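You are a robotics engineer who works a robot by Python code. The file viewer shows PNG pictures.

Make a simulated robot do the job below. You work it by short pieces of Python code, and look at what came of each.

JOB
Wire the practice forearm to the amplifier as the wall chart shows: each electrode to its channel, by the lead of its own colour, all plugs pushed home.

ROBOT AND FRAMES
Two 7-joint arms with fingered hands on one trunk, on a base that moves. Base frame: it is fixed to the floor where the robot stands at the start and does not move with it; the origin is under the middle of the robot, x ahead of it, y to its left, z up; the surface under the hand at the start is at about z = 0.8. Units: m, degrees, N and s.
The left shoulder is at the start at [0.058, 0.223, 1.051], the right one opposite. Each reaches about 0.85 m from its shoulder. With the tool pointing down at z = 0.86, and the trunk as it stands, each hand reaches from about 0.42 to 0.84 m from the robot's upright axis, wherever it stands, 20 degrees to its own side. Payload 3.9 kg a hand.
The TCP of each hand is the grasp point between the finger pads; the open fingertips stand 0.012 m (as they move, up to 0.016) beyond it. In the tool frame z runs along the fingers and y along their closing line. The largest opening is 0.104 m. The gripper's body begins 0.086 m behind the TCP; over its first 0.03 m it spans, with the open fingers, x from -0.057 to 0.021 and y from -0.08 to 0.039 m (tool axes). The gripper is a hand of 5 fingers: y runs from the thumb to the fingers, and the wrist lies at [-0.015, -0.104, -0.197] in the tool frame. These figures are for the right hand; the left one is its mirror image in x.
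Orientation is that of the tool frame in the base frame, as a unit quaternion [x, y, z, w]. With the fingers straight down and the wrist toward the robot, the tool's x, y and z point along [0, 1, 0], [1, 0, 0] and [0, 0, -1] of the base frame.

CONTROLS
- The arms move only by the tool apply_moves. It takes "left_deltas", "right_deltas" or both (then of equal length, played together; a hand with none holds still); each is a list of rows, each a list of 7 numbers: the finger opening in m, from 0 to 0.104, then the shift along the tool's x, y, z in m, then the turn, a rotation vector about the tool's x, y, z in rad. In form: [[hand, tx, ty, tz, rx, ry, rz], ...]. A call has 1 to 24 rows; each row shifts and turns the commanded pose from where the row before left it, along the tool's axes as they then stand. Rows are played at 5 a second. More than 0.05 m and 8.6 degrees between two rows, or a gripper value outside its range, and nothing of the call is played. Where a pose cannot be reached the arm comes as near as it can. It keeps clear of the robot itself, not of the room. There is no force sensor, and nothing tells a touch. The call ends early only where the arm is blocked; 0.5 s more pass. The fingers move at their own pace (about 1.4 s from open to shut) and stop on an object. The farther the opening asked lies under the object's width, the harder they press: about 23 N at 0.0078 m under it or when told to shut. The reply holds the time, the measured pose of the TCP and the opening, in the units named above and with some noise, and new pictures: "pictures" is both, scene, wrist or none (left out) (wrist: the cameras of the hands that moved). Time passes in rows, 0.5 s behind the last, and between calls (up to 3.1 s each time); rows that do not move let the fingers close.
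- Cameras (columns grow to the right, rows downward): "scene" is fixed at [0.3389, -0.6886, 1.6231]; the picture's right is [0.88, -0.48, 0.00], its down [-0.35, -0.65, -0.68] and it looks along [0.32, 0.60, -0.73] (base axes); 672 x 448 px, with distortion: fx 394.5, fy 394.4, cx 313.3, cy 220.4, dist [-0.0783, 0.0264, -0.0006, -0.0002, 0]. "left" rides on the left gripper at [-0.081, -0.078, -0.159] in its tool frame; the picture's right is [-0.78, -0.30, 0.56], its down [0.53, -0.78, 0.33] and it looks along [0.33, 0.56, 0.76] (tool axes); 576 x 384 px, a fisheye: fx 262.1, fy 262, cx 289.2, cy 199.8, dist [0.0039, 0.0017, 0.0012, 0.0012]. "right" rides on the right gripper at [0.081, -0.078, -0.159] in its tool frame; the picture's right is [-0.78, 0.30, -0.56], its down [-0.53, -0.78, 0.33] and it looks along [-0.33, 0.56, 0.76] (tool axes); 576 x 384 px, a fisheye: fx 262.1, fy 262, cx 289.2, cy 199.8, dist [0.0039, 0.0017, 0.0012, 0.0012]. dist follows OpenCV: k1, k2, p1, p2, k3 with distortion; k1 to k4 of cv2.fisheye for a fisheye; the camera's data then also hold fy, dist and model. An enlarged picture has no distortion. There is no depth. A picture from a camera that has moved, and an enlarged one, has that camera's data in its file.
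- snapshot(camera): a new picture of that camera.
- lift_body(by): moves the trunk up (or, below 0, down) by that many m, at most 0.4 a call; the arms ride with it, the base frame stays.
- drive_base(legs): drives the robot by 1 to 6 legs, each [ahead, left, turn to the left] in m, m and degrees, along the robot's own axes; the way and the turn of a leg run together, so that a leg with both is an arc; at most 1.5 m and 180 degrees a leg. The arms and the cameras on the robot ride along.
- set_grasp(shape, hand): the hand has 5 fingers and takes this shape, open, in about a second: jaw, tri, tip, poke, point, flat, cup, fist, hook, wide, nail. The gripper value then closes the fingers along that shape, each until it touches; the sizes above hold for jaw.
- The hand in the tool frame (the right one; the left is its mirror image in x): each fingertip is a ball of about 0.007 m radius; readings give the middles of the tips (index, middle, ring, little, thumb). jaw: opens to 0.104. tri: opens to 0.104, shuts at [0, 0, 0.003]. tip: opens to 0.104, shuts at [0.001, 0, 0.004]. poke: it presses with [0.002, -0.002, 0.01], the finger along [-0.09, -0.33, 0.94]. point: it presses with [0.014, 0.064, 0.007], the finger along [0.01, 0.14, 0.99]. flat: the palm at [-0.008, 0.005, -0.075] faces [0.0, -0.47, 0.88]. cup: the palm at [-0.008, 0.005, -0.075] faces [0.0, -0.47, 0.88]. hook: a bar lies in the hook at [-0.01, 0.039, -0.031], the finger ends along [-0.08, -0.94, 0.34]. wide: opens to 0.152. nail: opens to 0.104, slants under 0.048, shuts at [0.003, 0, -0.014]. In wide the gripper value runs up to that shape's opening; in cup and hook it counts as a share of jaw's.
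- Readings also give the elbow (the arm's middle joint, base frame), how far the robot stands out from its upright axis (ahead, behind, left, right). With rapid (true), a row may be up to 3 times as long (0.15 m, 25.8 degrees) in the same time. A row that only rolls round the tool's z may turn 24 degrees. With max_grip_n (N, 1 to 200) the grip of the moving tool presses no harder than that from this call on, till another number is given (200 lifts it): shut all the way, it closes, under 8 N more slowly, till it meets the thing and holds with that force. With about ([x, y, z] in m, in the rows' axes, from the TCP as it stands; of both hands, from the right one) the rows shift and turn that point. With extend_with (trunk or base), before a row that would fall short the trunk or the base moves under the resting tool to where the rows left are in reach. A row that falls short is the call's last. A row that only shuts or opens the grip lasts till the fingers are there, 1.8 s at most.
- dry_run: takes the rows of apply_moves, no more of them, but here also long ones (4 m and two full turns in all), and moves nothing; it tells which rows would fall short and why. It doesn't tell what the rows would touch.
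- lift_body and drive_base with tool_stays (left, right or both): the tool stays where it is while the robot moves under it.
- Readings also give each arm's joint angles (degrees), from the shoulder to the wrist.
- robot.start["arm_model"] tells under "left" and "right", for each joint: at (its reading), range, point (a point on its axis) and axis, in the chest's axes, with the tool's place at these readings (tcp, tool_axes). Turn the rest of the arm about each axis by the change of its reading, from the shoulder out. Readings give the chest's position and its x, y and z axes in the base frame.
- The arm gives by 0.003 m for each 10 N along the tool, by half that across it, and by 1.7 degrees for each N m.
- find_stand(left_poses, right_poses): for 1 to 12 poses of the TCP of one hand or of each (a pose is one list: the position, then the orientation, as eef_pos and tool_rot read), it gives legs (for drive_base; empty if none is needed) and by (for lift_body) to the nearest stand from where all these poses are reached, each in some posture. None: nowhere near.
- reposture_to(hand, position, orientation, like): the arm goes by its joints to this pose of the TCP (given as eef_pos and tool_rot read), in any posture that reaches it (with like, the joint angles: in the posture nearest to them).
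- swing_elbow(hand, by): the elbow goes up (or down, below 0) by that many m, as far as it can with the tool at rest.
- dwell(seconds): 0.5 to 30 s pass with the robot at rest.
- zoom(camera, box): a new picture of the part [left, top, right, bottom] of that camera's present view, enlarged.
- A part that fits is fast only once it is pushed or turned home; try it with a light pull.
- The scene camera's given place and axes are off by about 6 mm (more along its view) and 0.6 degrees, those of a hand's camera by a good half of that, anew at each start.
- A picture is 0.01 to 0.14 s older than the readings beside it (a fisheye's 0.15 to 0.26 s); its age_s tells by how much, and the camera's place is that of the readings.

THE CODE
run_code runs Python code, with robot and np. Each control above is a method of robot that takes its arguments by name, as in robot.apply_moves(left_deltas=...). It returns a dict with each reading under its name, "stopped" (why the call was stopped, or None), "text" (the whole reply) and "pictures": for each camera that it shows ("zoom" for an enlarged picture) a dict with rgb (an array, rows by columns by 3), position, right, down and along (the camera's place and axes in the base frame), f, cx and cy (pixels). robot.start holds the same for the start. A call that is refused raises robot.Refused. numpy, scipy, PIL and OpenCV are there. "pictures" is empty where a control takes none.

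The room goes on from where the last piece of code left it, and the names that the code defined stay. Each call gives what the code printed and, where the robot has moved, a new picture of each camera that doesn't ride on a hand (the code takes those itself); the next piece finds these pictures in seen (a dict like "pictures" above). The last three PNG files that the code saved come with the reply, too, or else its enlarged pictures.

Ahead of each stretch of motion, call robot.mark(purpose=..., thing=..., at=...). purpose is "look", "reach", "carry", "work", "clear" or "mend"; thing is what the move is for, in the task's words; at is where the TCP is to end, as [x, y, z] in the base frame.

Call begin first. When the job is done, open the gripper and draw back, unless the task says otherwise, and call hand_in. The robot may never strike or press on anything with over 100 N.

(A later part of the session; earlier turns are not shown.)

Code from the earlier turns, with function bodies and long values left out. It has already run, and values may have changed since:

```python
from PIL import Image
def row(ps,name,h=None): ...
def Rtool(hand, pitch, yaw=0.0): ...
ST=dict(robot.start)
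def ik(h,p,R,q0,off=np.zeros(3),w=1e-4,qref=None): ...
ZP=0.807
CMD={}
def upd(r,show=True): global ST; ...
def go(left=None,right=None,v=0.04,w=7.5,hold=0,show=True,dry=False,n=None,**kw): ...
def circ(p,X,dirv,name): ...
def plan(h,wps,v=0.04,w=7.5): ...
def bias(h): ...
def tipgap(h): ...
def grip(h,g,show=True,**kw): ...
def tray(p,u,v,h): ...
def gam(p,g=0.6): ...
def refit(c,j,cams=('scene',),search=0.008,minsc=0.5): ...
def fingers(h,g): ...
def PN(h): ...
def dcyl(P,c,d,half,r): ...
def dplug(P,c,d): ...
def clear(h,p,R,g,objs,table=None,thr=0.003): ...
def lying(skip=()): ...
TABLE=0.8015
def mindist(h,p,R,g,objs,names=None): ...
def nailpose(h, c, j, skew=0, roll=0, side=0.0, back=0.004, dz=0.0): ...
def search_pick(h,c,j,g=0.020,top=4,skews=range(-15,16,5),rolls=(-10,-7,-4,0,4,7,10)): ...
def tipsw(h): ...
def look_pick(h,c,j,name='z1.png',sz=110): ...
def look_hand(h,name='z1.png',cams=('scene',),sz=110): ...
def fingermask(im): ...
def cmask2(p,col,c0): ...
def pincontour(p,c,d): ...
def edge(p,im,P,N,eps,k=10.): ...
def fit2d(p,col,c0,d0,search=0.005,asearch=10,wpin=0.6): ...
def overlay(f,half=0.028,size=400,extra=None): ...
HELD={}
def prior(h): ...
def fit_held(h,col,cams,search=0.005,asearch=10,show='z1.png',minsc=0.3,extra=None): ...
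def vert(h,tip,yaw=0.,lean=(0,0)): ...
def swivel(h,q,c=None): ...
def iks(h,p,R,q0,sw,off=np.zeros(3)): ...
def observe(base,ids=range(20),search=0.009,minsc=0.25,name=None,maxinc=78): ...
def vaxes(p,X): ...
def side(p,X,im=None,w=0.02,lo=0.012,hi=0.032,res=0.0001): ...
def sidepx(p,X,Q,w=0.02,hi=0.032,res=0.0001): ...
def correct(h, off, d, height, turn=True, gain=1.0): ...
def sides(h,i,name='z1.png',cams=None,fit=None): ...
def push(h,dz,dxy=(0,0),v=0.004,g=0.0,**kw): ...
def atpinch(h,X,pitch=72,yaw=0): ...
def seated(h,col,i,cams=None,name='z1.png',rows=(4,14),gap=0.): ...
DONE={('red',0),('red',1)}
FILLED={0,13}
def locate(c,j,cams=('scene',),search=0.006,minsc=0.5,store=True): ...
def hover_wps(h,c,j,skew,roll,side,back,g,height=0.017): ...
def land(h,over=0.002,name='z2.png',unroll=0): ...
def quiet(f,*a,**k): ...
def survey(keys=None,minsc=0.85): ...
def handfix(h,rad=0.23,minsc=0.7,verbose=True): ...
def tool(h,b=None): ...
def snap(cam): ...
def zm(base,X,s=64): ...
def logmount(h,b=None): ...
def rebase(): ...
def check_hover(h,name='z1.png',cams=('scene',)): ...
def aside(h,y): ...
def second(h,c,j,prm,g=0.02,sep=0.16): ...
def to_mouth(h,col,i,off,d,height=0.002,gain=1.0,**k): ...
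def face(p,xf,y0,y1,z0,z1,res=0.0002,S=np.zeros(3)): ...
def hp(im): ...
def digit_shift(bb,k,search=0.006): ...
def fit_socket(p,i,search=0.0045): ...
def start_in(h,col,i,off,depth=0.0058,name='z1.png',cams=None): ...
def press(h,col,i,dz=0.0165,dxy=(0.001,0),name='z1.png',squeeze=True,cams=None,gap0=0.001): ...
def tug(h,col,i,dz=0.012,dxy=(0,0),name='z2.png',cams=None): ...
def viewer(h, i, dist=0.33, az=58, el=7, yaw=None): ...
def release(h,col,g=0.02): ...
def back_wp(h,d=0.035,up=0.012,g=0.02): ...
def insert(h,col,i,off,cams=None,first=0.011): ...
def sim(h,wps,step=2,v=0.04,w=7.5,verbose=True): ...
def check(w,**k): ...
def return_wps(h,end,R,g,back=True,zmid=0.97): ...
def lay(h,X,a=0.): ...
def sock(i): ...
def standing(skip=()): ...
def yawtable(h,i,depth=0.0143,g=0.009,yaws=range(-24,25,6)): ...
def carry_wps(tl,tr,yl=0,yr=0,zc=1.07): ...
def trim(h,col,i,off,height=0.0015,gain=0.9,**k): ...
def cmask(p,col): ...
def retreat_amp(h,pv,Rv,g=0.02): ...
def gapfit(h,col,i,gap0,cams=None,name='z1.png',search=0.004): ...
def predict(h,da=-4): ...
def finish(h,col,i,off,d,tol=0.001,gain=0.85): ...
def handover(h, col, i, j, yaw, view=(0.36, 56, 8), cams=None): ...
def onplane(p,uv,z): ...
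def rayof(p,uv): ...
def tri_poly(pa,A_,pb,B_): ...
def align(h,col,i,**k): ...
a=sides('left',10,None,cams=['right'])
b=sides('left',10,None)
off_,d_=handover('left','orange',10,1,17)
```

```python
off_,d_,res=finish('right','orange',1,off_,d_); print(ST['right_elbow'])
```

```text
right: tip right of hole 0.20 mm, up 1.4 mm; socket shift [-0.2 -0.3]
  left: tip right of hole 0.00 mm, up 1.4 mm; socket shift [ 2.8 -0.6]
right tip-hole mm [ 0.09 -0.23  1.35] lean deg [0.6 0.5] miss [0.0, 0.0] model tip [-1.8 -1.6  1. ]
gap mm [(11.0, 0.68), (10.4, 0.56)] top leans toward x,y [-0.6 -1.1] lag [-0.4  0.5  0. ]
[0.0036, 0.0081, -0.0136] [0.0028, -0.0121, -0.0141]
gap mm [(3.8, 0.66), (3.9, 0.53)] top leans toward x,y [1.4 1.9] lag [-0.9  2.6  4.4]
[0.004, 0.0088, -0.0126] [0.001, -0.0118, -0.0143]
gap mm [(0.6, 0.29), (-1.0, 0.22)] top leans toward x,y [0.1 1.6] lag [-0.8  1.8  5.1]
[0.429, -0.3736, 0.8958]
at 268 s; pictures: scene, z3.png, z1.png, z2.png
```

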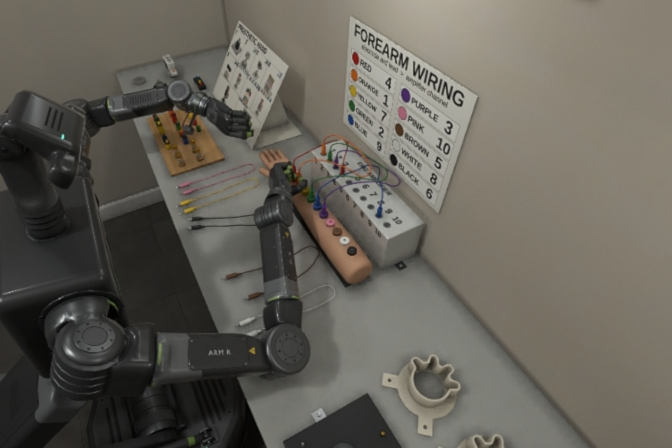

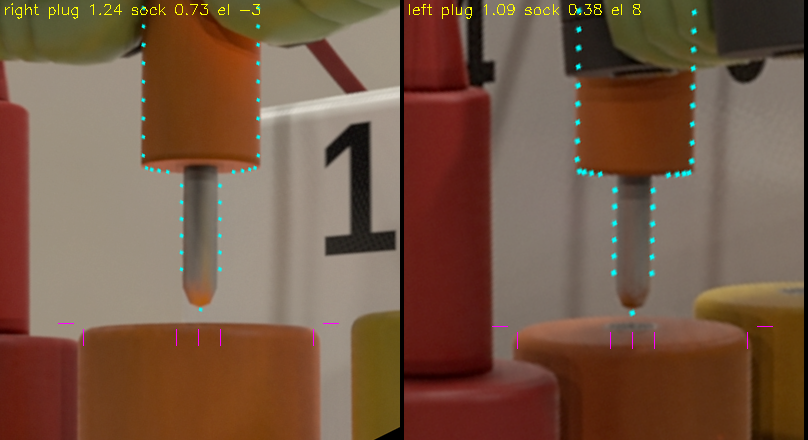

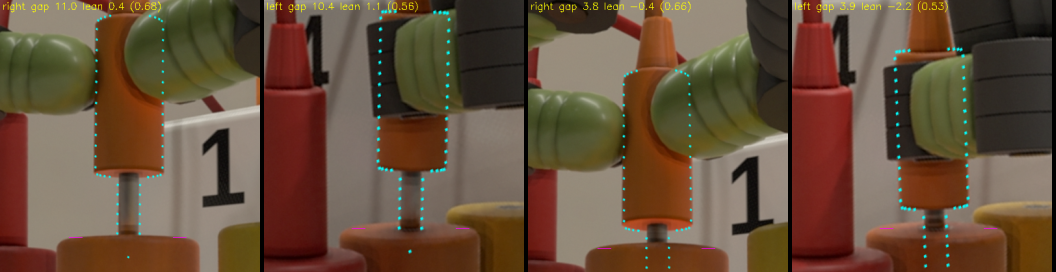

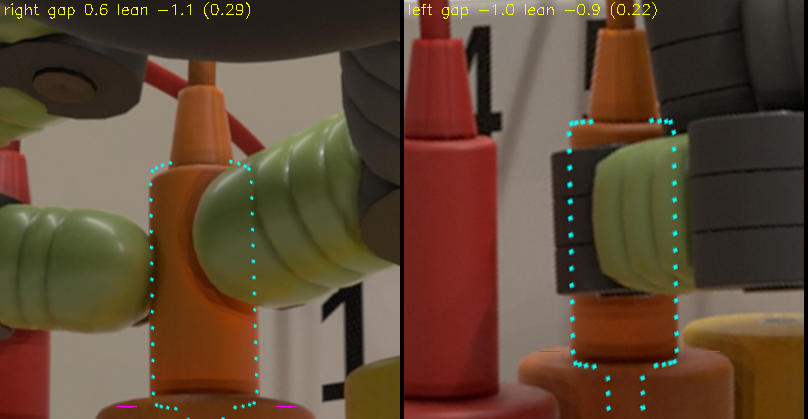

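```python
a=sides('right',1,None,cams=['left'])
o=tug('right','orange',1,0.009,name=None)
b=sides('right',1,None)
row(a+b,'z1.png')
```

```text
gap mm [(-0.1, 0.33), (0.2, 0.15)] top leans toward x,y [-0.  -0.6] lag [ 0.5  0.4 -1.2]
at 269 s; pictures: scene, z1.png
```

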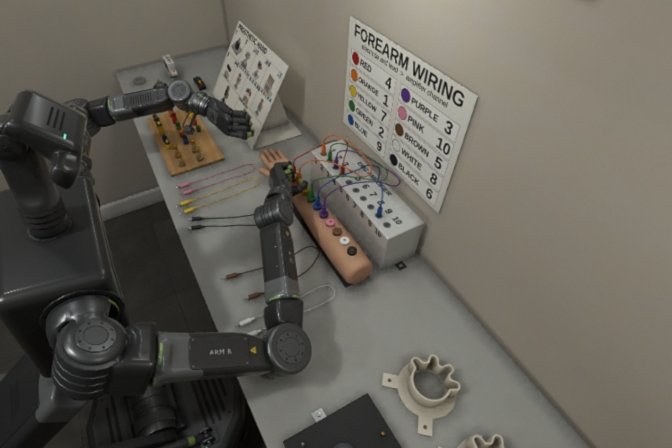

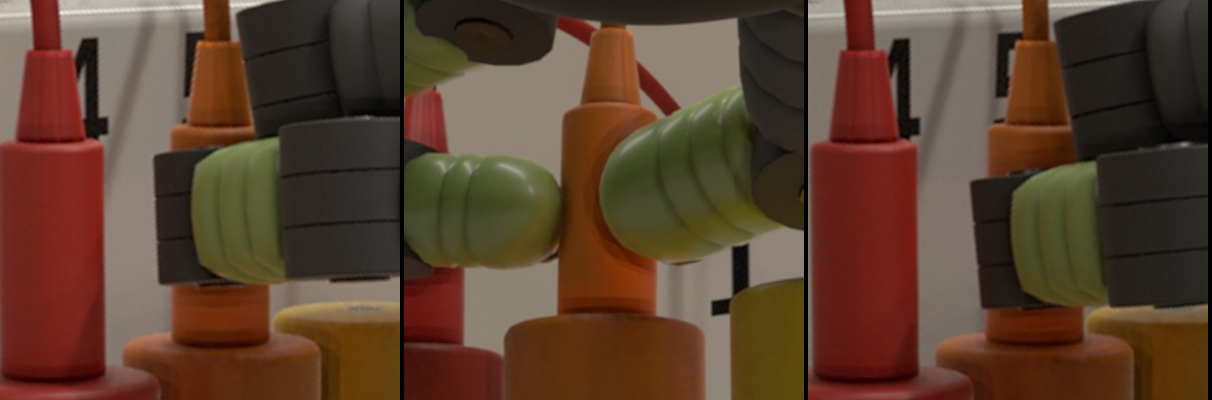

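```python
survey([('pink',0),('pink',1),('yellow',0),('yellow',1),('brown',0),('brown',1),('white',0),('white',1)],minsc=0.8)
print('pink0 first'); search_pick('left','pink',0,0.018,top=2)
print('pink1 first'); search_pick('right','pink',1,0.018,top=2)
DONE.add(('pink',0)); print('pink1 second'); search_pick('right','pink',1,0.02,top=2); DONE.discard(('pink',0))
for sh in (0.08,0.10,0.12):
    for h,c,j,q0 in (('right','pink',1,[70,20,-75,110,100,-60,-10]),('left','white',0,[82,28,-83,113,101,-51,-8]),('left','pink',0,[90,55,-72,109,125,-81,-29]),('right','white',1,[70,44,-63,121,103,-86,-17])):
        p,R=nailpose(h,c,j,0,0,0,0.005); q,e,el=ik(h,p-[0,sh,0],R,np.array(q0,float)); print(sh,h,c,np.round(q),'err %.1f'%(e*1e3),np.round(el+[0,sh,0],2))
Image.fromarray(gam(zm(snap('scene'),np.array([0.5,0.3,0.81]),130),0.7)).save('z1.png')
```

```text
survey {('pink', 0): [-0.1, -0.3], ('pink', 1): [0.0, 0.5], ('yellow', 0): [-0.1, 0.0], ('yellow', 1): [-0.1, -0.0], ('brown', 0): [0.1, 0.0], ('brown', 1): [-5.5, -1.6], ('white', 0): [-0.2, -0.6]}
pink0 first
cost,skew,roll,side,back,target mm,others mm [2.0398, 15.0, 10.0, 0.002, 0.005, 2.7029, 0.9102]
cost,skew,roll,side,back,target mm,others mm [2.0521, 0.0, 10.0, 0.002, 0.005, 2.9666, 0.1479]
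pink1 first
cost,skew,roll,side,back,target mm,others mm [2.0507, 0.0, 10.0, 0.002, 0.005, 2.9666, 0.1493]
cost,skew,roll,side,back,target mm,others mm [2.2982, -5.0, 10.0, 0.002, 0.005, 2.8704, 0.1518]
pink1 second
cost,skew,roll,side,back,target mm,others mm [0.0, 0.0, 0.0, 0.0, 0.005, 4.6184, 1.3082]
cost,skew,roll,side,back,target mm,others mm [0.2, 0.0, 0.0, -0.002, 0.005, 3.1082, 1.5812]
0.08 right pink [ 80. -12. -81.  74.  93. -62.  -6.] err 0.0 [ 0.45 -0.15  0.95]
0.08 left white [ 86.  -3. -89.  85.  98. -55.  -1.] err 0.0 [0.46 0.18 0.97]
0.08 left pink [ 77.  78. -79. 109. 125. -80. -58.] err 0.0 [0.23 0.53 1.02]
0.08 right white [ 59.  73. -58. 114. 119. -81. -50.] err 0.0 [ 0.24 -0.54  0.99]
0.1 right pink [ 80.  -8. -81.  79.  92. -62.  -5.] err 0.0 [ 0.45 -0.15  0.94]
0.1 left white [ 86.  -7. -89.  81.  98. -55.  -2.] err 0.0 [0.46 0.17 0.97]
0.1 left pink [ 77.  76. -78. 111. 124. -78. -55.] err 0.0 [0.24 0.55 1.02]
0.1 right white [ 60.  75. -58. 112. 120. -82. -53.] err 0.0 [ 0.23 -0.52  1.  ]
0.12 right pink [ 79.  -5. -81.  83.  92. -63.  -4.] err 0.0 [ 0.45 -0.15  0.94]
0.12 left white [ 86. -11. -88.  77.  98. -55.  -3.] err 0.0 [0.46 0.17 0.97]
0.12 left pink [ 77.  74. -78. 113. 122. -76. -52.] err 0.0 [0.25 0.57 1.01]
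0.12 right white [ 60.  77. -59. 110. 122. -83. -57.] err 0.0 [ 0.22 -0.51  1.  ]
at 269 s; pictures: z1.png
```

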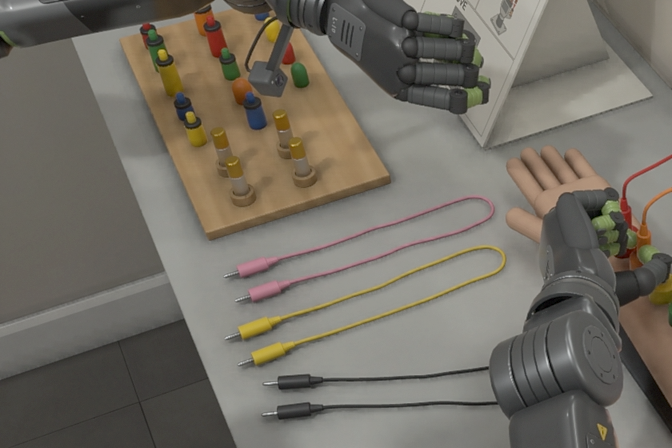

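```python
zz=zm(snap('scene'),np.array([0.5,0.3,0.81]),130)
for nm,uv,z in [('corner',(211,238),0.8015),('corner2',(390,183),0.8015),('peg1',(243,198),0.815),('peg2',(304,179),0.815),('card',(484,148),0.8015)]: print(nm,np.round(onplane(zz,uv,z),3))
p,R=nailpose('left','pink',0,0,9,0.002,0.005)
for nm,t in dict(thumbIP=[0,-0.039,-0.021],thenar=[0,-0.068,-0.06],thenar2=[0,-0.08,-0.1],wrist=[0.015,-0.104,-0.197],cam=[-0.081,-0.078,-0.159]).items(): print(nm,np.round(p+R@t,3))
print(clear('left',p,R,0.018,lying([('pink',0)]),TABLE,0.002))
print(CMD['left'][0],CMD['right'][0])
```

```text
corner [0.388 0.355 0.802]
corner2 [0.563 0.352 0.802]
peg1 [0.429 0.38  0.815]
peg2 [0.488 0.381 0.815]
card [0.665 0.36  0.802]
thumbIP [0.419 0.331 0.81 ]
thenar [0.432 0.365 0.842]
thenar2 [0.447 0.383 0.877]
wrist [0.495 0.421 0.957]
cam [0.392 0.394 0.96 ]
[('idist', ('pink', 1), 'body', np.float64(-0.2)), ('imid', ('pink', 1), 'body', np.float64(-0.6)), ('tprox', 'table', np.float64(-0.1))]
[0.6432 0.2342 0.9713] [0.6968 0.0507 0.9072]
at 269 s; pictures: 1750_zoom.png
```

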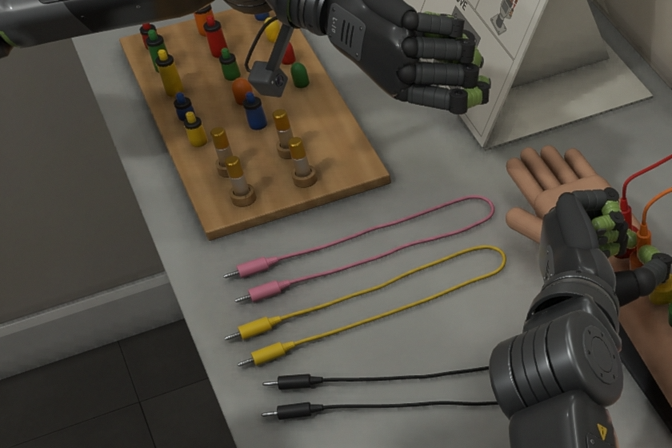

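```python
SHIFT=0.10
p,R=hover_wps('right','pink',1,0,9,0.002,0.005,0.018)
print(clear('right',*nailpose('right','pink',1,0,9,0.002,0.005),0.018,lying([('pink',1)]),TABLE,0.002))
w=dict(right=return_wps('right',p+[0.01,-SHIFT,0.055],R,0.018,back=True),left=return_wps('left',np.array([0.47,0.43-SHIFT,0.955]),Rtool('left',-21,0),0.022,back=False,zmid=0.98))
for h in w: print(h,[np.round(x[0],3) for x in w[h]])
sim('right',w['right']);sim('left',w['left']);go(**w,w=7,dry=True);
```

```text
[('idist', ('pink', 0), 'body', np.float64(-0.2)), ('imid', ('pink', 0), 'body', np.float64(-0.6)), ('tdist', ('yellow', 0), 'tail', np.float64(0.3)), ('tprox', ('yellow', 0), 'tail', np.float64(-0.6)), ('tprox', 'table', np.float64(-0.1))]
right [array([0.663, 0.04 , 0.919]), array([0.55 , 0.103, 0.97 ]), array([0.423, 0.154, 0.869])]
left [array([0.55 , 0.287, 0.98 ]), array([0.47 , 0.33 , 0.955])]
right end q [ 61. -17. -48.  84.  69. -87. -10.] j6 max -31 j5 26..69 j7 -50..-8 max err mm 0.0 lowest elbow [ 0.4  -0.2   0.87] max step 8
left end q [  98.   73.  -72.   79.  130. -115.  -61.] j6 max -39 j5 117..135 j7 -125..-60 max err mm 0.0 lowest elbow [0.27 0.44 1.02] max step 19
22 rows; ['every row is in reach']
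at 269 s; pictures: scene
```

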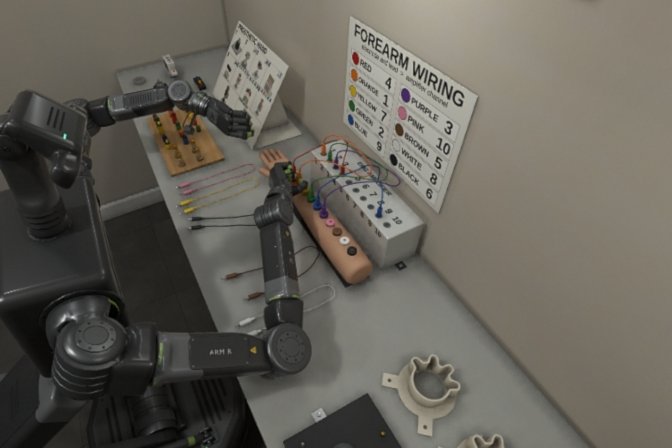

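```python
w=dict(right=[back_wp('right',g=0.018),(np.array([0.57,0.09,0.97]),Rtool('right',35,5),0.018),(np.array([0.49,0.135,0.94]),Rtool('right',0,0),0.018)],
       left=[(np.array([0.56,0.28,0.98]),Rtool('left',35,0),0.022),(np.array([0.48,0.32,0.96]),Rtool('left',-5,0),0.022)])
sim('right',w['right']);sim('left',w['left'])
release('right','orange',0.019); FILLED.add(1)
go(**w,w=7)
r=robot.swing_elbow(hand='right',by=0.08); upd(r,True); print(r['stopped'],ST['right_elbow'],ST['left_elbow'])
```

```text
right end q [ 80. -16. -50.  82.  64. -92.  -8.] j6 max -31 j5 26..64 j7 -50..-8 max err mm 0.0 lowest elbow [ 0.42 -0.39  0.89] max step 9
left end q [  73.   75.  -37.   89.  122. -110.  -63.] j6 max -38 j5 119..135 j7 -125..-63 max err mm 0.0 lowest elbow [0.24 0.45 1.02] max step 12
left p [0.48   0.3188 0.9612] gap 0.0214 elbow z 1.02 q [  75   75  -39   89  122 -109  -62] | err mm [ 0.  -1.2  1.2] deg [0.  0.2 0.2]
right p [0.4898 0.1368 0.9405] gap 0.0192 elbow z 1.05 q [ 99  -6 -73  82  88 -70  -2] | err mm [-0.2  1.8  0.5] deg [ 0.1 -0.2 -0.2]
left p [0.481  0.3202 0.9606] gap 0.0214 elbow z 1.03 q [  75   75  -39   89  122 -109  -63] | err mm [1.  0.2 0.6] deg [0.  0.  0.2]
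right p [0.4892 0.1364 0.9385] gap 0.0192 elbow z 1.14 q [114  -4 -92  82 108 -53  -5] | err mm [-0.8  1.4 -1.5] deg [-0.1 -0.1 -0.1]
None [0.4623, -0.2724, 1.136] [0.2385, 0.4466, 1.0261]
at 276 s; pictures: scene
```

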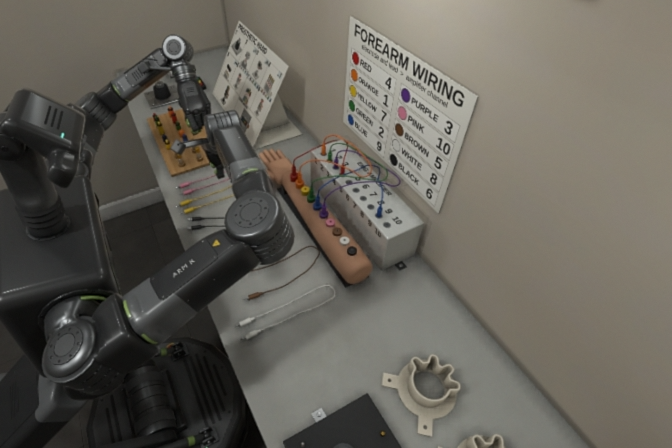

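```python
robot.mark(purpose='reach',thing='pink lead',at=[0.41,0.253,0.80])
r=robot.drive_base(legs=[[0,0.10,0]]); upd(r,False); print(r['stopped'],ST['robot x, y, heading'],ST['left_eef_pos'],ST['right_eef_pos']); rebase(); print(CMD['left'][0],CMD['right'][0])
p,R=hover_wps('right','pink',1,0,9,0.002,0.005,0.018)
w=dict(right=[(p+[0.008,0,0.045],R,0.018),(p,R,0.018,0.02)])
o=sim('right',w['right'])
# look ahead: postures at the sockets with this elbow
q=o[-1,:7]
for P_,R_ in [(np.array([0.5,0.12,1.02]),Rtool('right',28,0)),(np.array([0.6,-0.05,1.05]),Rtool('right',50,0)),(np.array([0.66,-0.18,1.05]),Rtool('right',65,10)),(np.array([0.795,-0.22,0.945]),Rtool('right',77,15))]:
    q,e,el=ik('right',P_,R_,q); print(np.round(q),round(e*1e3,1),np.round(el,2))
```

```text
None [0.0911, 0.0114, -0.1] [0.4822, 0.4195, 0.9612] [0.4894, 0.2356, 0.9387]
[0.4818 0.4195 0.9601] [0.4896 0.2357 0.9391]
right end q [ 91.  -3. -94.  84. 112. -42. -13.] j6 max -42 j5 111..115 j7 -13..-7 max err mm 0.0 lowest elbow [ 0.47 -0.17  1.  ] max step 6
[125.  17. -87. 112.  85. -56.   6.] 0.0 [ 0.44 -0.29  1.19]
[123.  48. -90. 121.  76. -47. -20.] 0.0 [ 0.36 -0.44  1.15]
[104.  68. -78. 112. 106. -34. -82.] 0.0 [ 0.29 -0.51  1.07]
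[  72.   50.  -53.   76.  129.  -39. -142.] 0.0 [ 0.35 -0.45  0.96]
at 278 s; pictures: scene
```

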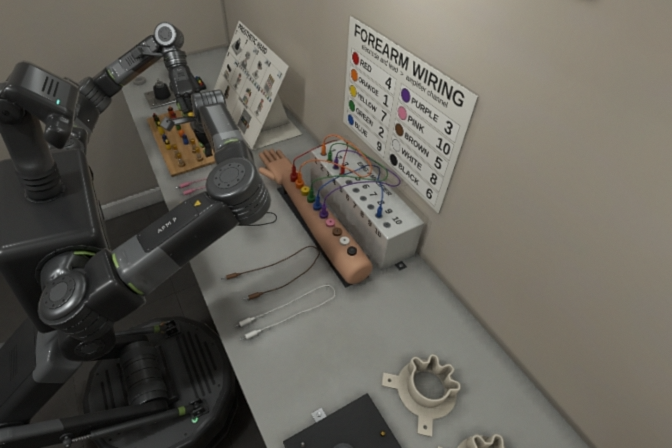

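```python
go(**w,v=0.03)
check_hover('right',cams=('left',))
```

```text
left p [0.4815 0.4202 0.9605] gap 0.0214 elbow z 1.02 q [  75   75  -39   89  122 -109  -63] | err mm [-0.3  0.7  0.4] deg [ 0. -0.  0.]
right p [0.412  0.2543 0.8131] gap 0.0192 elbow z 1.00 q [ 90  -3 -94  84 111 -43 -12] | err mm [-0.6  0.1 -1. ] deg [0.1 0.3 0.2]
  right pink 1 [0.4108 0.2514] ang 0.2 score 0.87
  left pink 1 [0.4108 0.2525] ang 1.6 score 0.73
right to go mm [  0.8  -2.6 -16.8] tipgap 0.0202
at 280 s; pictures: scene, z1.png
```

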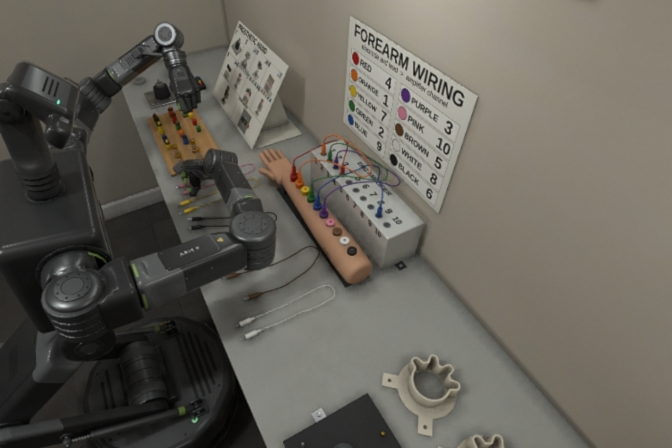

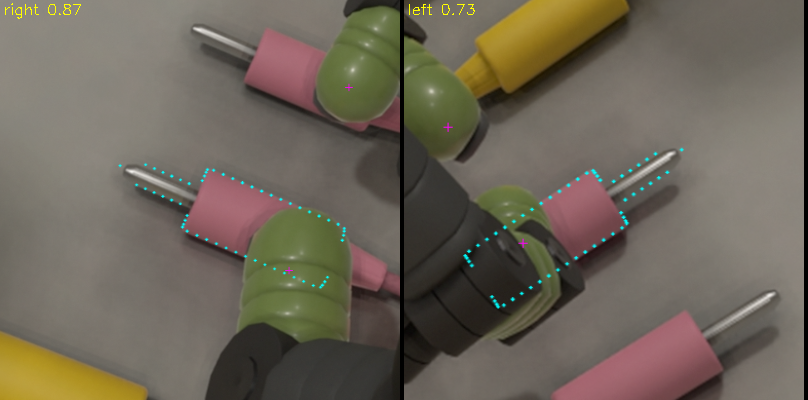

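```python
fs=land('right',over=0.0025)
locate('pink',0,('left','right'))
for ro in (0,-4,-6):
    p,R=nailpose('left','pink',0,0,ro,0,0.005); print(ro,clear('left',p,R,0.022,lying([('pink',0)]),TABLE,0.002),[np.round(p+R@t,3) for t in ([0,-0.068,-0.06],[0,-0.08,-0.09])])
```

```text
landed lag mm [-0.5  1.1  2.7]
right grip 0.0 reads 0.0054 tips 0.0075 [0.004, 0.0089, -0.0127] [0.0029, -0.0128, -0.0148] t 282.3
tipgap 0.0062
right centre [ 6.5 -0.8 -8.9] alpha 19.7 skew -2.8 miss mm [0.1, 0.4, 0.2] scores [1.16, 0.62, 1.02]
  left pink 0 [0.4104 0.2886] ang 1.3 score 0.96
  right pink 0 [0.4104 0.2899] ang 0.8 score 0.90
0 [] [array([0.433, 0.358, 0.851]), array([0.443, 0.37 , 0.879])]
-4 [('imid', 'table', np.float64(1.3))] [array([0.433, 0.355, 0.857]), array([0.443, 0.365, 0.885])]
-6 [('imid', 'table', np.float64(0.6))] [array([0.433, 0.353, 0.859]), array([0.443, 0.362, 0.888])]
at 284 s; pictures: scene, z2.png
```

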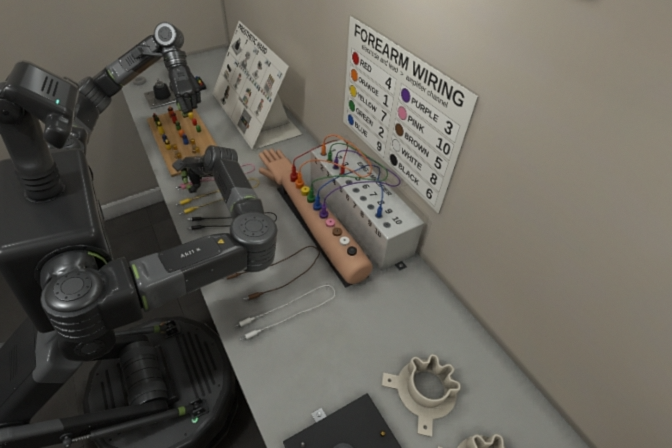

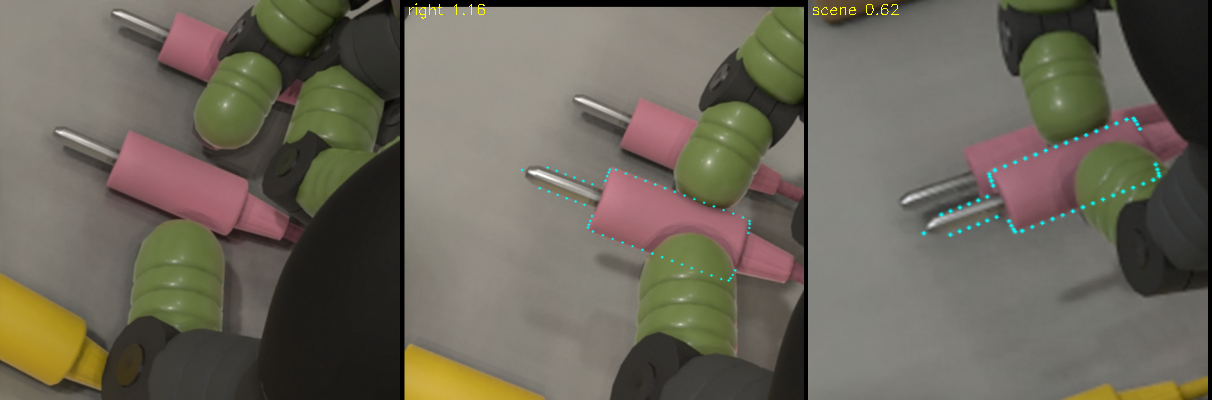

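```python
p,R=hover_wps('left','pink',0,0,-5,0,0.005,0.02); p0,R0_=CMD['left']
w=dict(right=aside('right',p[1]-0.165),left=[(p0+(p-p0)*[0.1,0.1,0.0],R0_,0.02,0.006),(np.array([0.43,0.312,0.915]),R,0.02),(p+[0.003,0.002,0.035],R,0.02),(p,R,0.02,0.02)])
check(w,v=0.03)
robot.mark(purpose='reach',thing='pink lead, second plug',at=list(p-[0,0,0.017]))
go(**w,v=0.03)
check_hover('left',cams=('right',))
Image.fromarray(gam(snap('left'),0.7)).save('z2.png')
```

```text
right end q [ 99.  11. -85.  90. 115. -65. -27.] j6 max -47 j5 111..115 j7 -27..-12 max err mm 0.0 lowest elbow [ 0.47 -0.2   1.01] max step 6
left end q [ 58.  73. -52. 113. 116. -87. -45.] j6 max -87 j5 116..124 j7 -63..-38 max err mm 0.0 lowest elbow [0.24 0.54 0.99] max step 9
12 rows; ['every row is in reach']
left p [0.4122 0.2908 0.8126] gap 0.0210 elbow z 0.99 q [ 58  73 -51 113 116 -87 -45] | err mm [-0.1  0.2 -0.5] deg [-0.1  0.3  0. ]
right p [0.473  0.1254 0.8852] gap 0.0045 elbow z 1.05 q [ 99  11 -85  90 114 -66 -26] | err mm [-0.4 -0.2  0.2] deg [-0.2  0.2 -0.1]
  left pink 0 [0.4116 0.2883] ang -0.1 score 0.99
  right pink 0 [0.4094 0.2909] ang -2.9 score 0.87
left to go mm [  1.5  -0.8 -18.3] tipgap 0.0224
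at 287 s; pictures: scene, z1.png, z2.png
```

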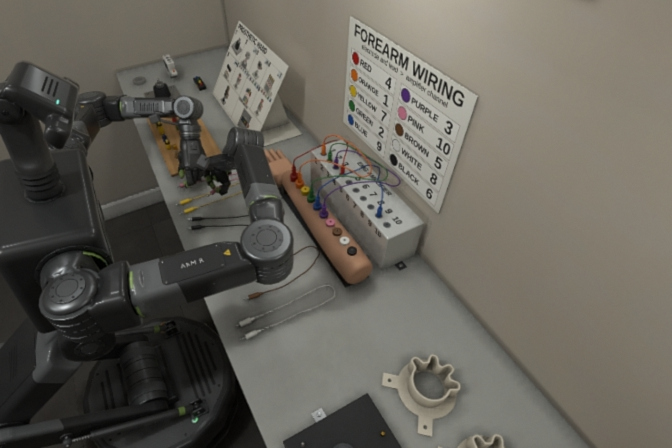

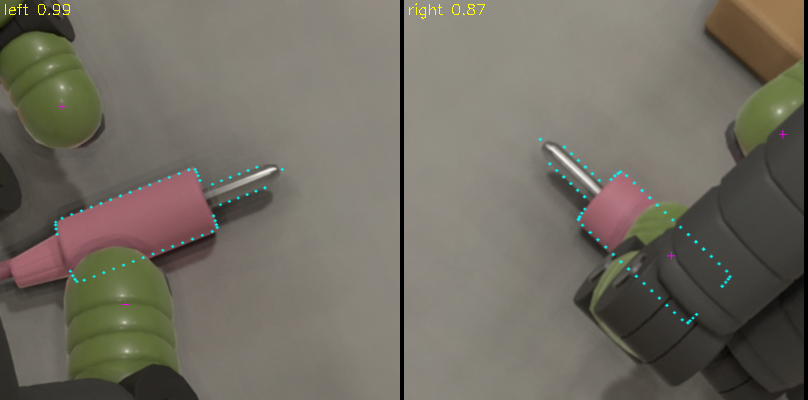

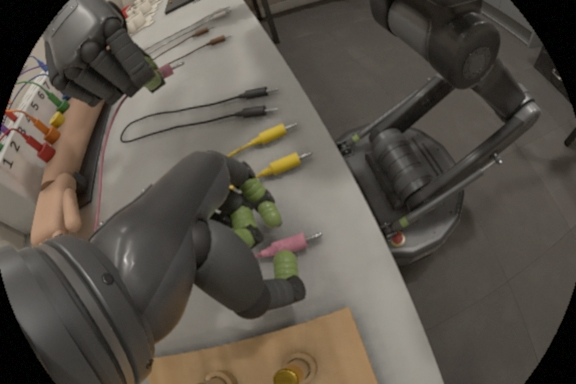

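```python
fs=land('left',over=0.002)
predict('left'); predict('right',-6)
yawtable('right',19); yawtable('left',6)
Image.fromarray(gam(zm(snap('scene'),np.array([0.77,-0.1,0.95]),130),0.7)).save('z1.png')
```

```text
landed lag mm [-0.6 -1.1  1.5]
left grip 0.0 reads 0.0087 tips 0.0085 [-0.0038, 0.01, -0.0139] [-0.0029, -0.0127, -0.0153] t 289.8
tipgap 0.0087
left centre [ -8.5  -2.  -10.3] alpha 21.8 skew -6.7 miss mm [0.2, 0.3, 1.2] scores [1.22, 1.22, 1.16]
right 19 {-24: -10.7, -18: -10.8, -12: -8.8, -6: -6.0, 0: -3.8, 6: -1.2, 12: 1.7, 18: 4.6, 24: 7.6}
left 6 {-24: -10.8, -18: -12.2, -12: -13.3, -6: -10.9, 0: -7.4, 6: -3.9, 12: -0.3, 18: 3.2, 24: 6.6}
at 291 s; pictures: scene, z2.png, z1.png
```

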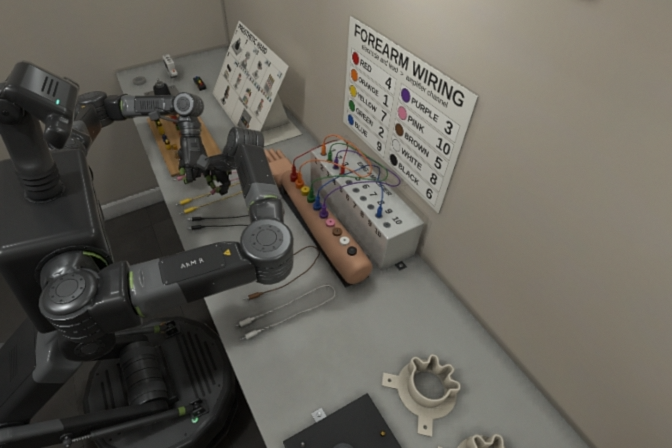

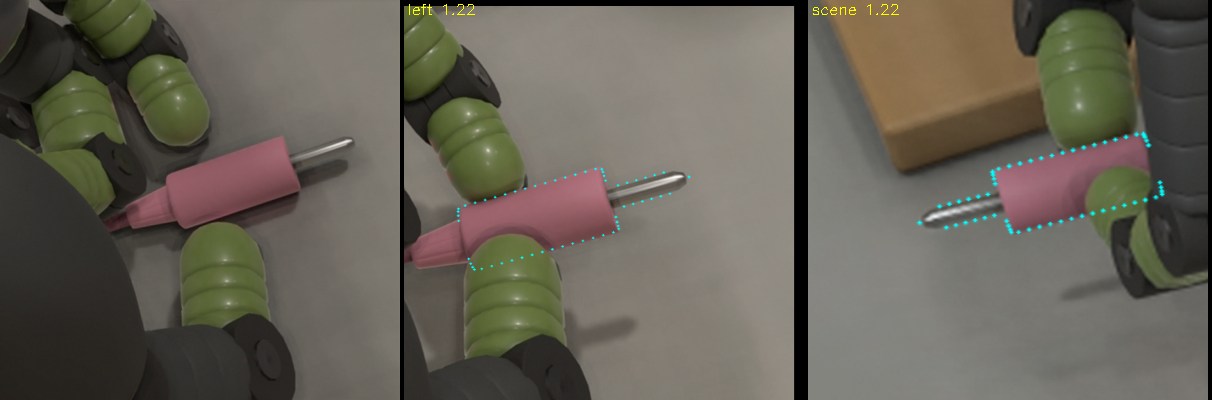

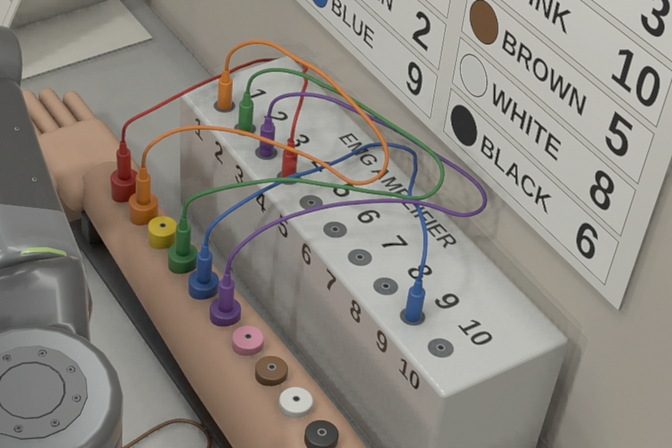

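```python
w=carry_wps(np.array([0.668,-0.075,0.967]),sock(19)+[0,0,0.010],5,15)
for h in w: print(h,[np.round(x[0],3) for x in w[h]])
sim('left',w['left']);sim('right',w['right']);go(**w,v=0.04,w=6.5,dry=True)
# hand spacing along the way
pl={h:plan(h,w[h],0.04,6.5) for h in w}
print([ (np.round(pl['left'][0](u)[0]-pl['right'][0](u)[0],2).tolist()) for u in np.linspace(0.1,1,10)])
```

```text
left [array([0.434, 0.275, 0.893]), array([0.52 , 0.125, 1.02 ]), array([ 0.63 , -0.046,  1.07 ]), array([ 0.681, -0.075,  0.999])]
right [array([0.493, 0.112, 0.955]), array([ 0.52 , -0.029,  1.02 ]), array([ 0.63 , -0.191,  1.07 ]), array([ 0.788, -0.218,  1.031]), array([ 0.793, -0.218,  0.971])]
left end q [ 84.  16. -71. 108.  13. -59. -11.] j6 max -59 j5 13..121 j7 -45..-11 max err mm 0.0 lowest elbow [0.46 0.31 0.97] max step 15
right end q [  74.   50.  -53.   76.  129.  -40. -137.] j6 max -40 j5 96..129 j7 -137..-18 max err mm 0.0 lowest elbow [ 0.35 -0.45  0.97] max step 13
23 rows; ['every row is in reach']
[[-0.07, 0.17, -0.08], [-0.06, 0.19, -0.07], [-0.04, 0.21, -0.05], [-0.03, 0.22, -0.03], [-0.04, 0.24, -0.03], [-0.06, 0.25, -0.03], [-0.1, 0.22, -0.01], [-0.15, 0.18, 0.03], [-0.14, 0.16, 0.04], [-0.11, 0.14, 0.03]]
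at 291 s; pictures: scene
```

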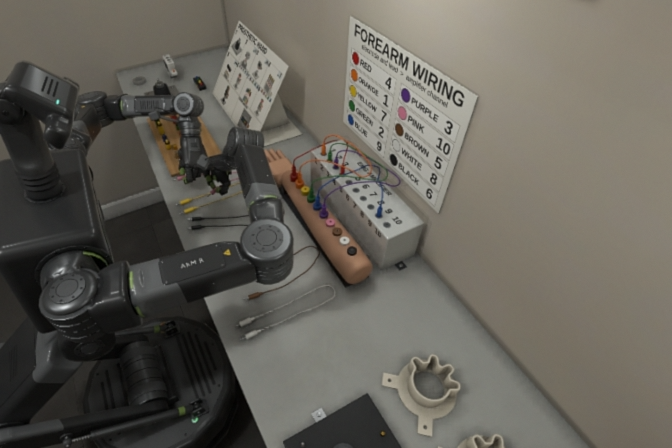

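```python
for h in w:
    L=w[h]; L[1]=(np.array([0.485,L[1][0][1]+0.01,1.03]),)+L[1][1:]; L[2]=(np.array([0.60,L[2][0][1],1.075]),)+L[2][1:]
w['left'][-1]=w['left'][-1]+(0.016,)
sim('left',w['left']);sim('right',w['right'])
pl={h:plan(h,w[h],0.04,6.5) for h in w}
print([ (np.round(pl['left'][0](u)[0]-pl['right'][0](u)[0],2).tolist()) for u in np.linspace(0.1,1,10)])
robot.mark(purpose='carry',thing='pink lead, plug to channel 10',at=list(w['right'][-1][0]))
go(**w,v=0.04,w=6.5)
fs=fit_held('right','pink',['left'],show=None)
off_,d_=align('right','pink',19)
```

```text
left end q [ 86.  17. -74. 108.  13. -59.  -9.] j6 max -59 j5 13..121 j7 -45..-9 max err mm 0.0 lowest elbow [0.46 0.31 0.98] max step 9
right end q [  75.   50.  -54.   76.  130.  -39. -138.] j6 max -39 j5 96..130 j7 -138..-13 max err mm 0.0 lowest elbow [ 0.35 -0.45  0.97] max step 13
[[-0.06, 0.17, -0.07], [-0.04, 0.17, -0.04], [-0.02, 0.17, -0.02], [0.0, 0.17, -0.0], [0.0, 0.17, -0.0], [-0.01, 0.16, -0.0], [-0.06, 0.15, 0.01], [-0.12, 0.15, 0.02], [-0.13, 0.15, 0.02], [-0.11, 0.14, 0.03]]
left p [ 0.6805 -0.0736  1.0008] gap 0.0002 elbow z 0.99 q [ 86  18 -73 109  14 -59  -9] | err mm [-0.3  1.7  1.4] deg [ 0.3 -0.1 -0.1]
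right p [ 0.7926 -0.2184  0.971 ] gap 0.0045 elbow z 0.98 q [  77   51  -58   78  132  -38 -138] | err mm [-0.8 -0.1 -0.3] deg [0.1 0.1 0. ]
right centre [ 5.9 -1.  -9.7] alpha 19.1 skew -2.7 miss mm [0.1, 0.4] scores [1.09, 1.1]
  right: tip right of hole -0.40 mm, up 12.1 mm; socket shift [ 1.4 -1.5]
  left: tip right of hole -4.60 mm, up 11.5 mm; socket shift [ 2.9 -0.6]
right tip-hole mm [ 3.26  3.21 11.98] lean deg [5.1 1.6] miss [0.5, 0.5] model tip [ 2.1  0.4 10.8]
at 298 s; pictures: scene, z1.png
```

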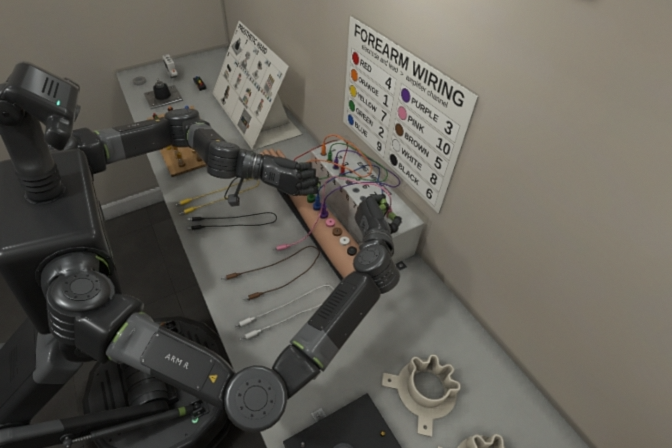

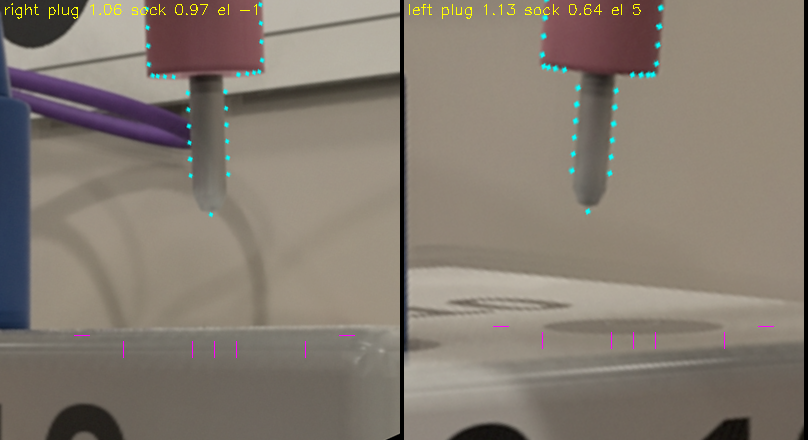

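```python
bs=snap('scene'); zz=zm(bs,np.array([0.64,-0.08,0.86]),150)
Image.fromarray(gam(zz,0.7)).save('z1.png')
row([gam(snap('left'),0.7),gam(snap('right'),0.7)],'z2.png')
print(onplane(bs if False else zz,(200,330),ZP))
```

```text
[ 0.4997 -0.0901  0.8076]
at 298 s; pictures: z1.png, z2.png
```

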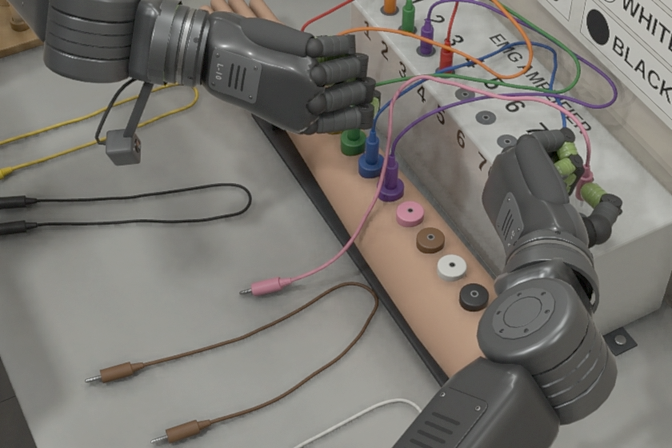

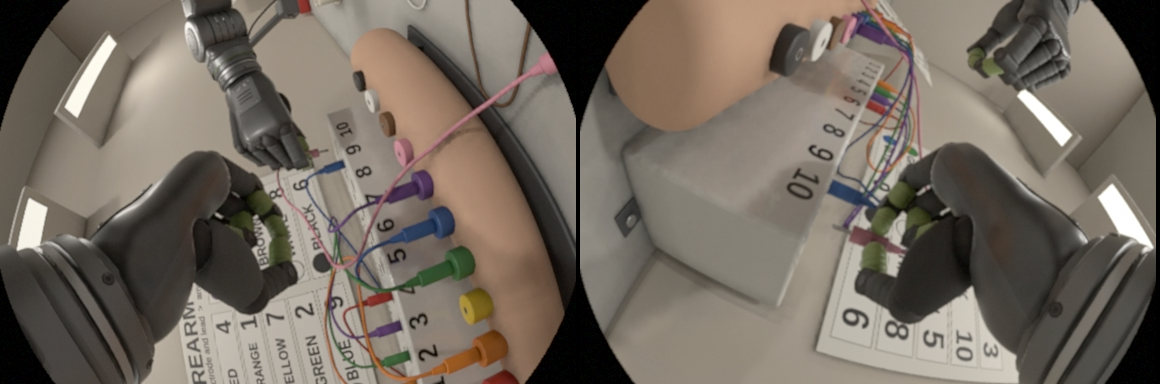

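```python
bl=snap('left')
zl=robot.zoom(camera='left',box=[480,20,576,116])['pictures']['zoom']
zs=zm(bs,onplane(zz,(265,288),0.82),36)
row([gam(zl,0.7),gam(zs,0.7)],'z1.png')
print(zl['rgb'].shape,zs['rgb'].shape)
```

```text
(576, 576, 3) (448, 672, 3)
at 298 s; pictures: z1.png
```

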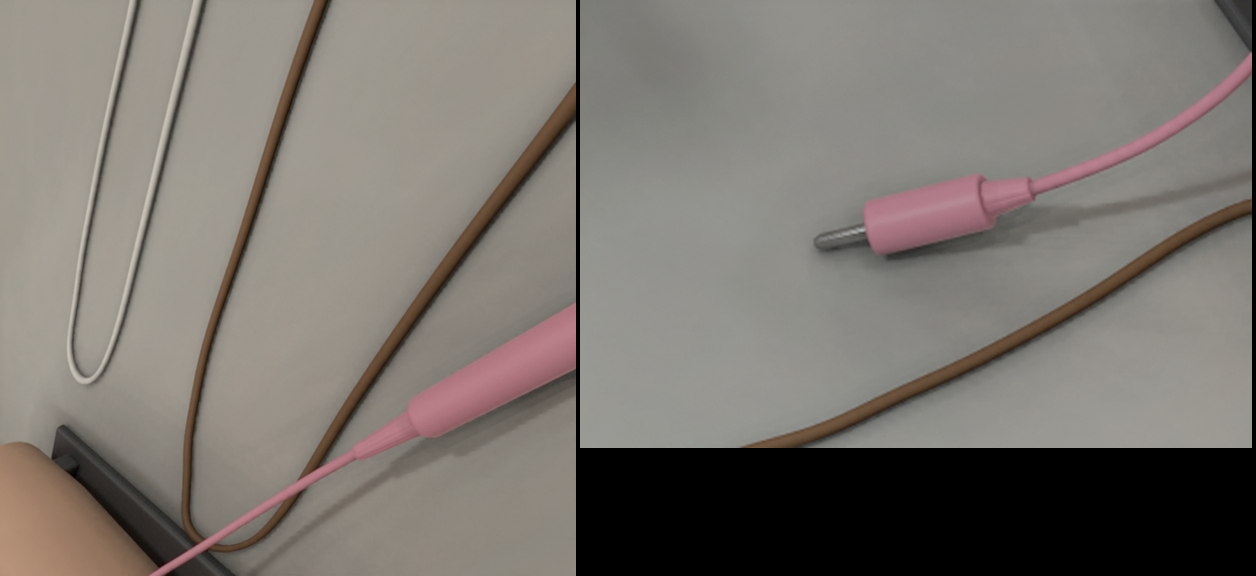

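```python
HELD.pop('left',None)
off_,d_,res=finish('right','pink',19,off_,d_)
```

```text
right: tip right of hole 0.60 mm, up 2.0 mm; socket shift [ 0.4 -1.6]
  left: tip right of hole -1.50 mm, up 1.3 mm; socket shift [ 2.7 -0.4]
right tip-hole mm [1.64 0.6  1.66] lean deg [0.1 0.4] miss [0.4, 0.4] model tip [-0.4 -1.9  0.6]
not centred
at 300 s; pictures: scene, z3.png
```

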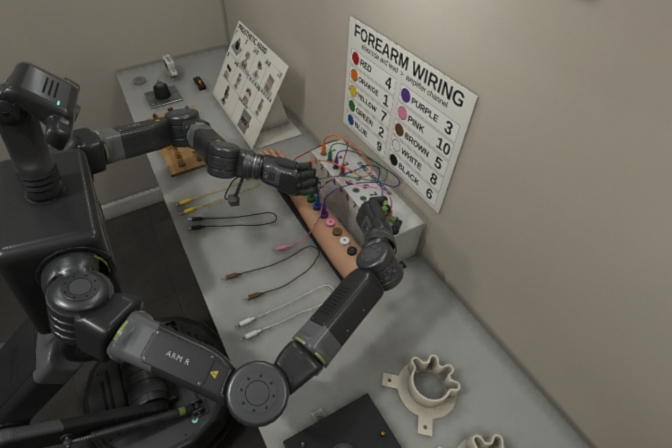

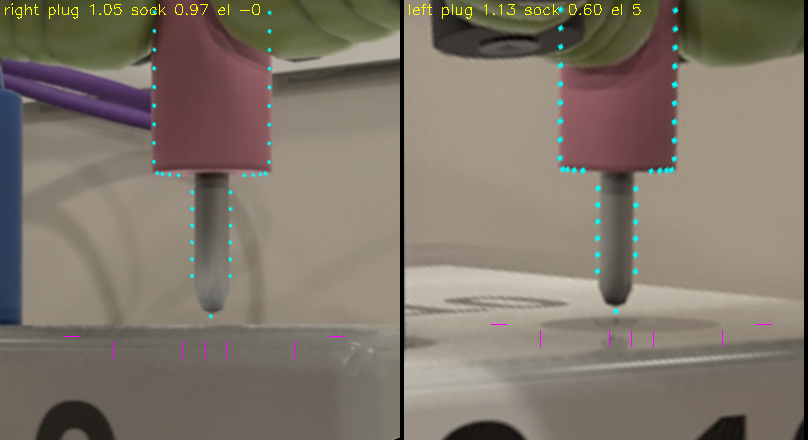

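```python
off_,d_=trim('right','pink',19,off_,name='z3.png')
if np.hypot(*off_[:2])<0.001: res=insert('right','pink',19,off_*[0.7,0.7,1])
```

```text
right: tip right of hole 0.30 mm, up 2.3 mm; socket shift [ 0.  -1.8]
  left: tip right of hole -1.60 mm, up 1.3 mm; socket shift [ 2.9 -0.4]
right tip-hole mm [1.41 0.82 1.77] lean deg [0.2 0.3] miss [0.5, 0.5] model tip [-2.  -2.3  0.7]
at 300 s; pictures: scene, z3.png
```

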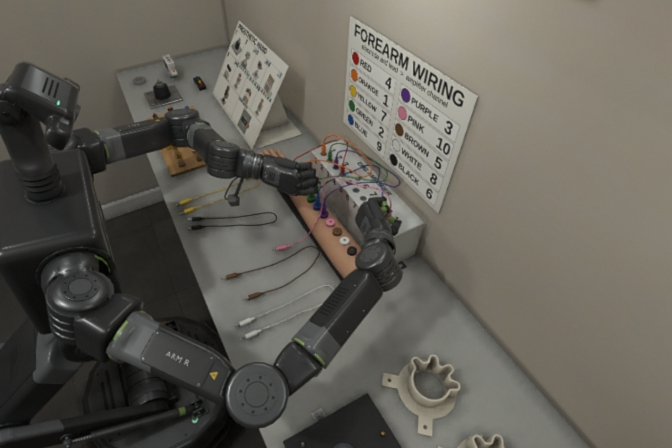

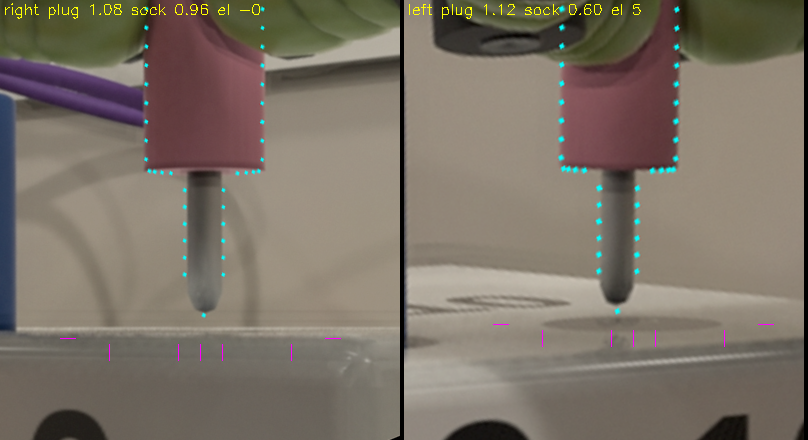

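```python
off_,d_=trim('right','pink',19,off_,gain=1.0,name='z3.png')
if np.hypot(*off_[:2])<0.0011: res=insert('right','pink',19,off_*[0.8,0.8,1])
```

```text
right: tip right of hole -0.60 mm, up 1.7 mm; socket shift [ 0.8 -1.5]
  left: tip right of hole 0.00 mm, up 0.7 mm; socket shift [ 2.9 -0.4]
right tip-hole mm [-0.59  0.45  1.16] lean deg [0.4 0.1] miss [0.5, 0.5] model tip [-3.4 -3.2  0.3]
gap mm [(11.1, 0.51), (9.9, 0.58)] top leans toward x,y [-1.6 -2.5] lag [0.6 1.1 1.2]
[0.0041, 0.0075, -0.0126] [0.002, -0.0129, -0.0151]
gap mm [(3.6, 0.55), (3.1, 0.59)] top leans toward x,y [-0.4 -0.7] lag [0.1 2.4 2.5]
[0.0041, 0.0075, -0.0126] [0.0009, -0.0113, -0.0142]
gap mm [(3.2, 0.4), (-2.5, 0.51)] top leans toward x,y [-1.7  1.9] lag [-0.9  1.5  6.9]
at 306 s; pictures: scene, z3.png, z1.png, z2.png
```

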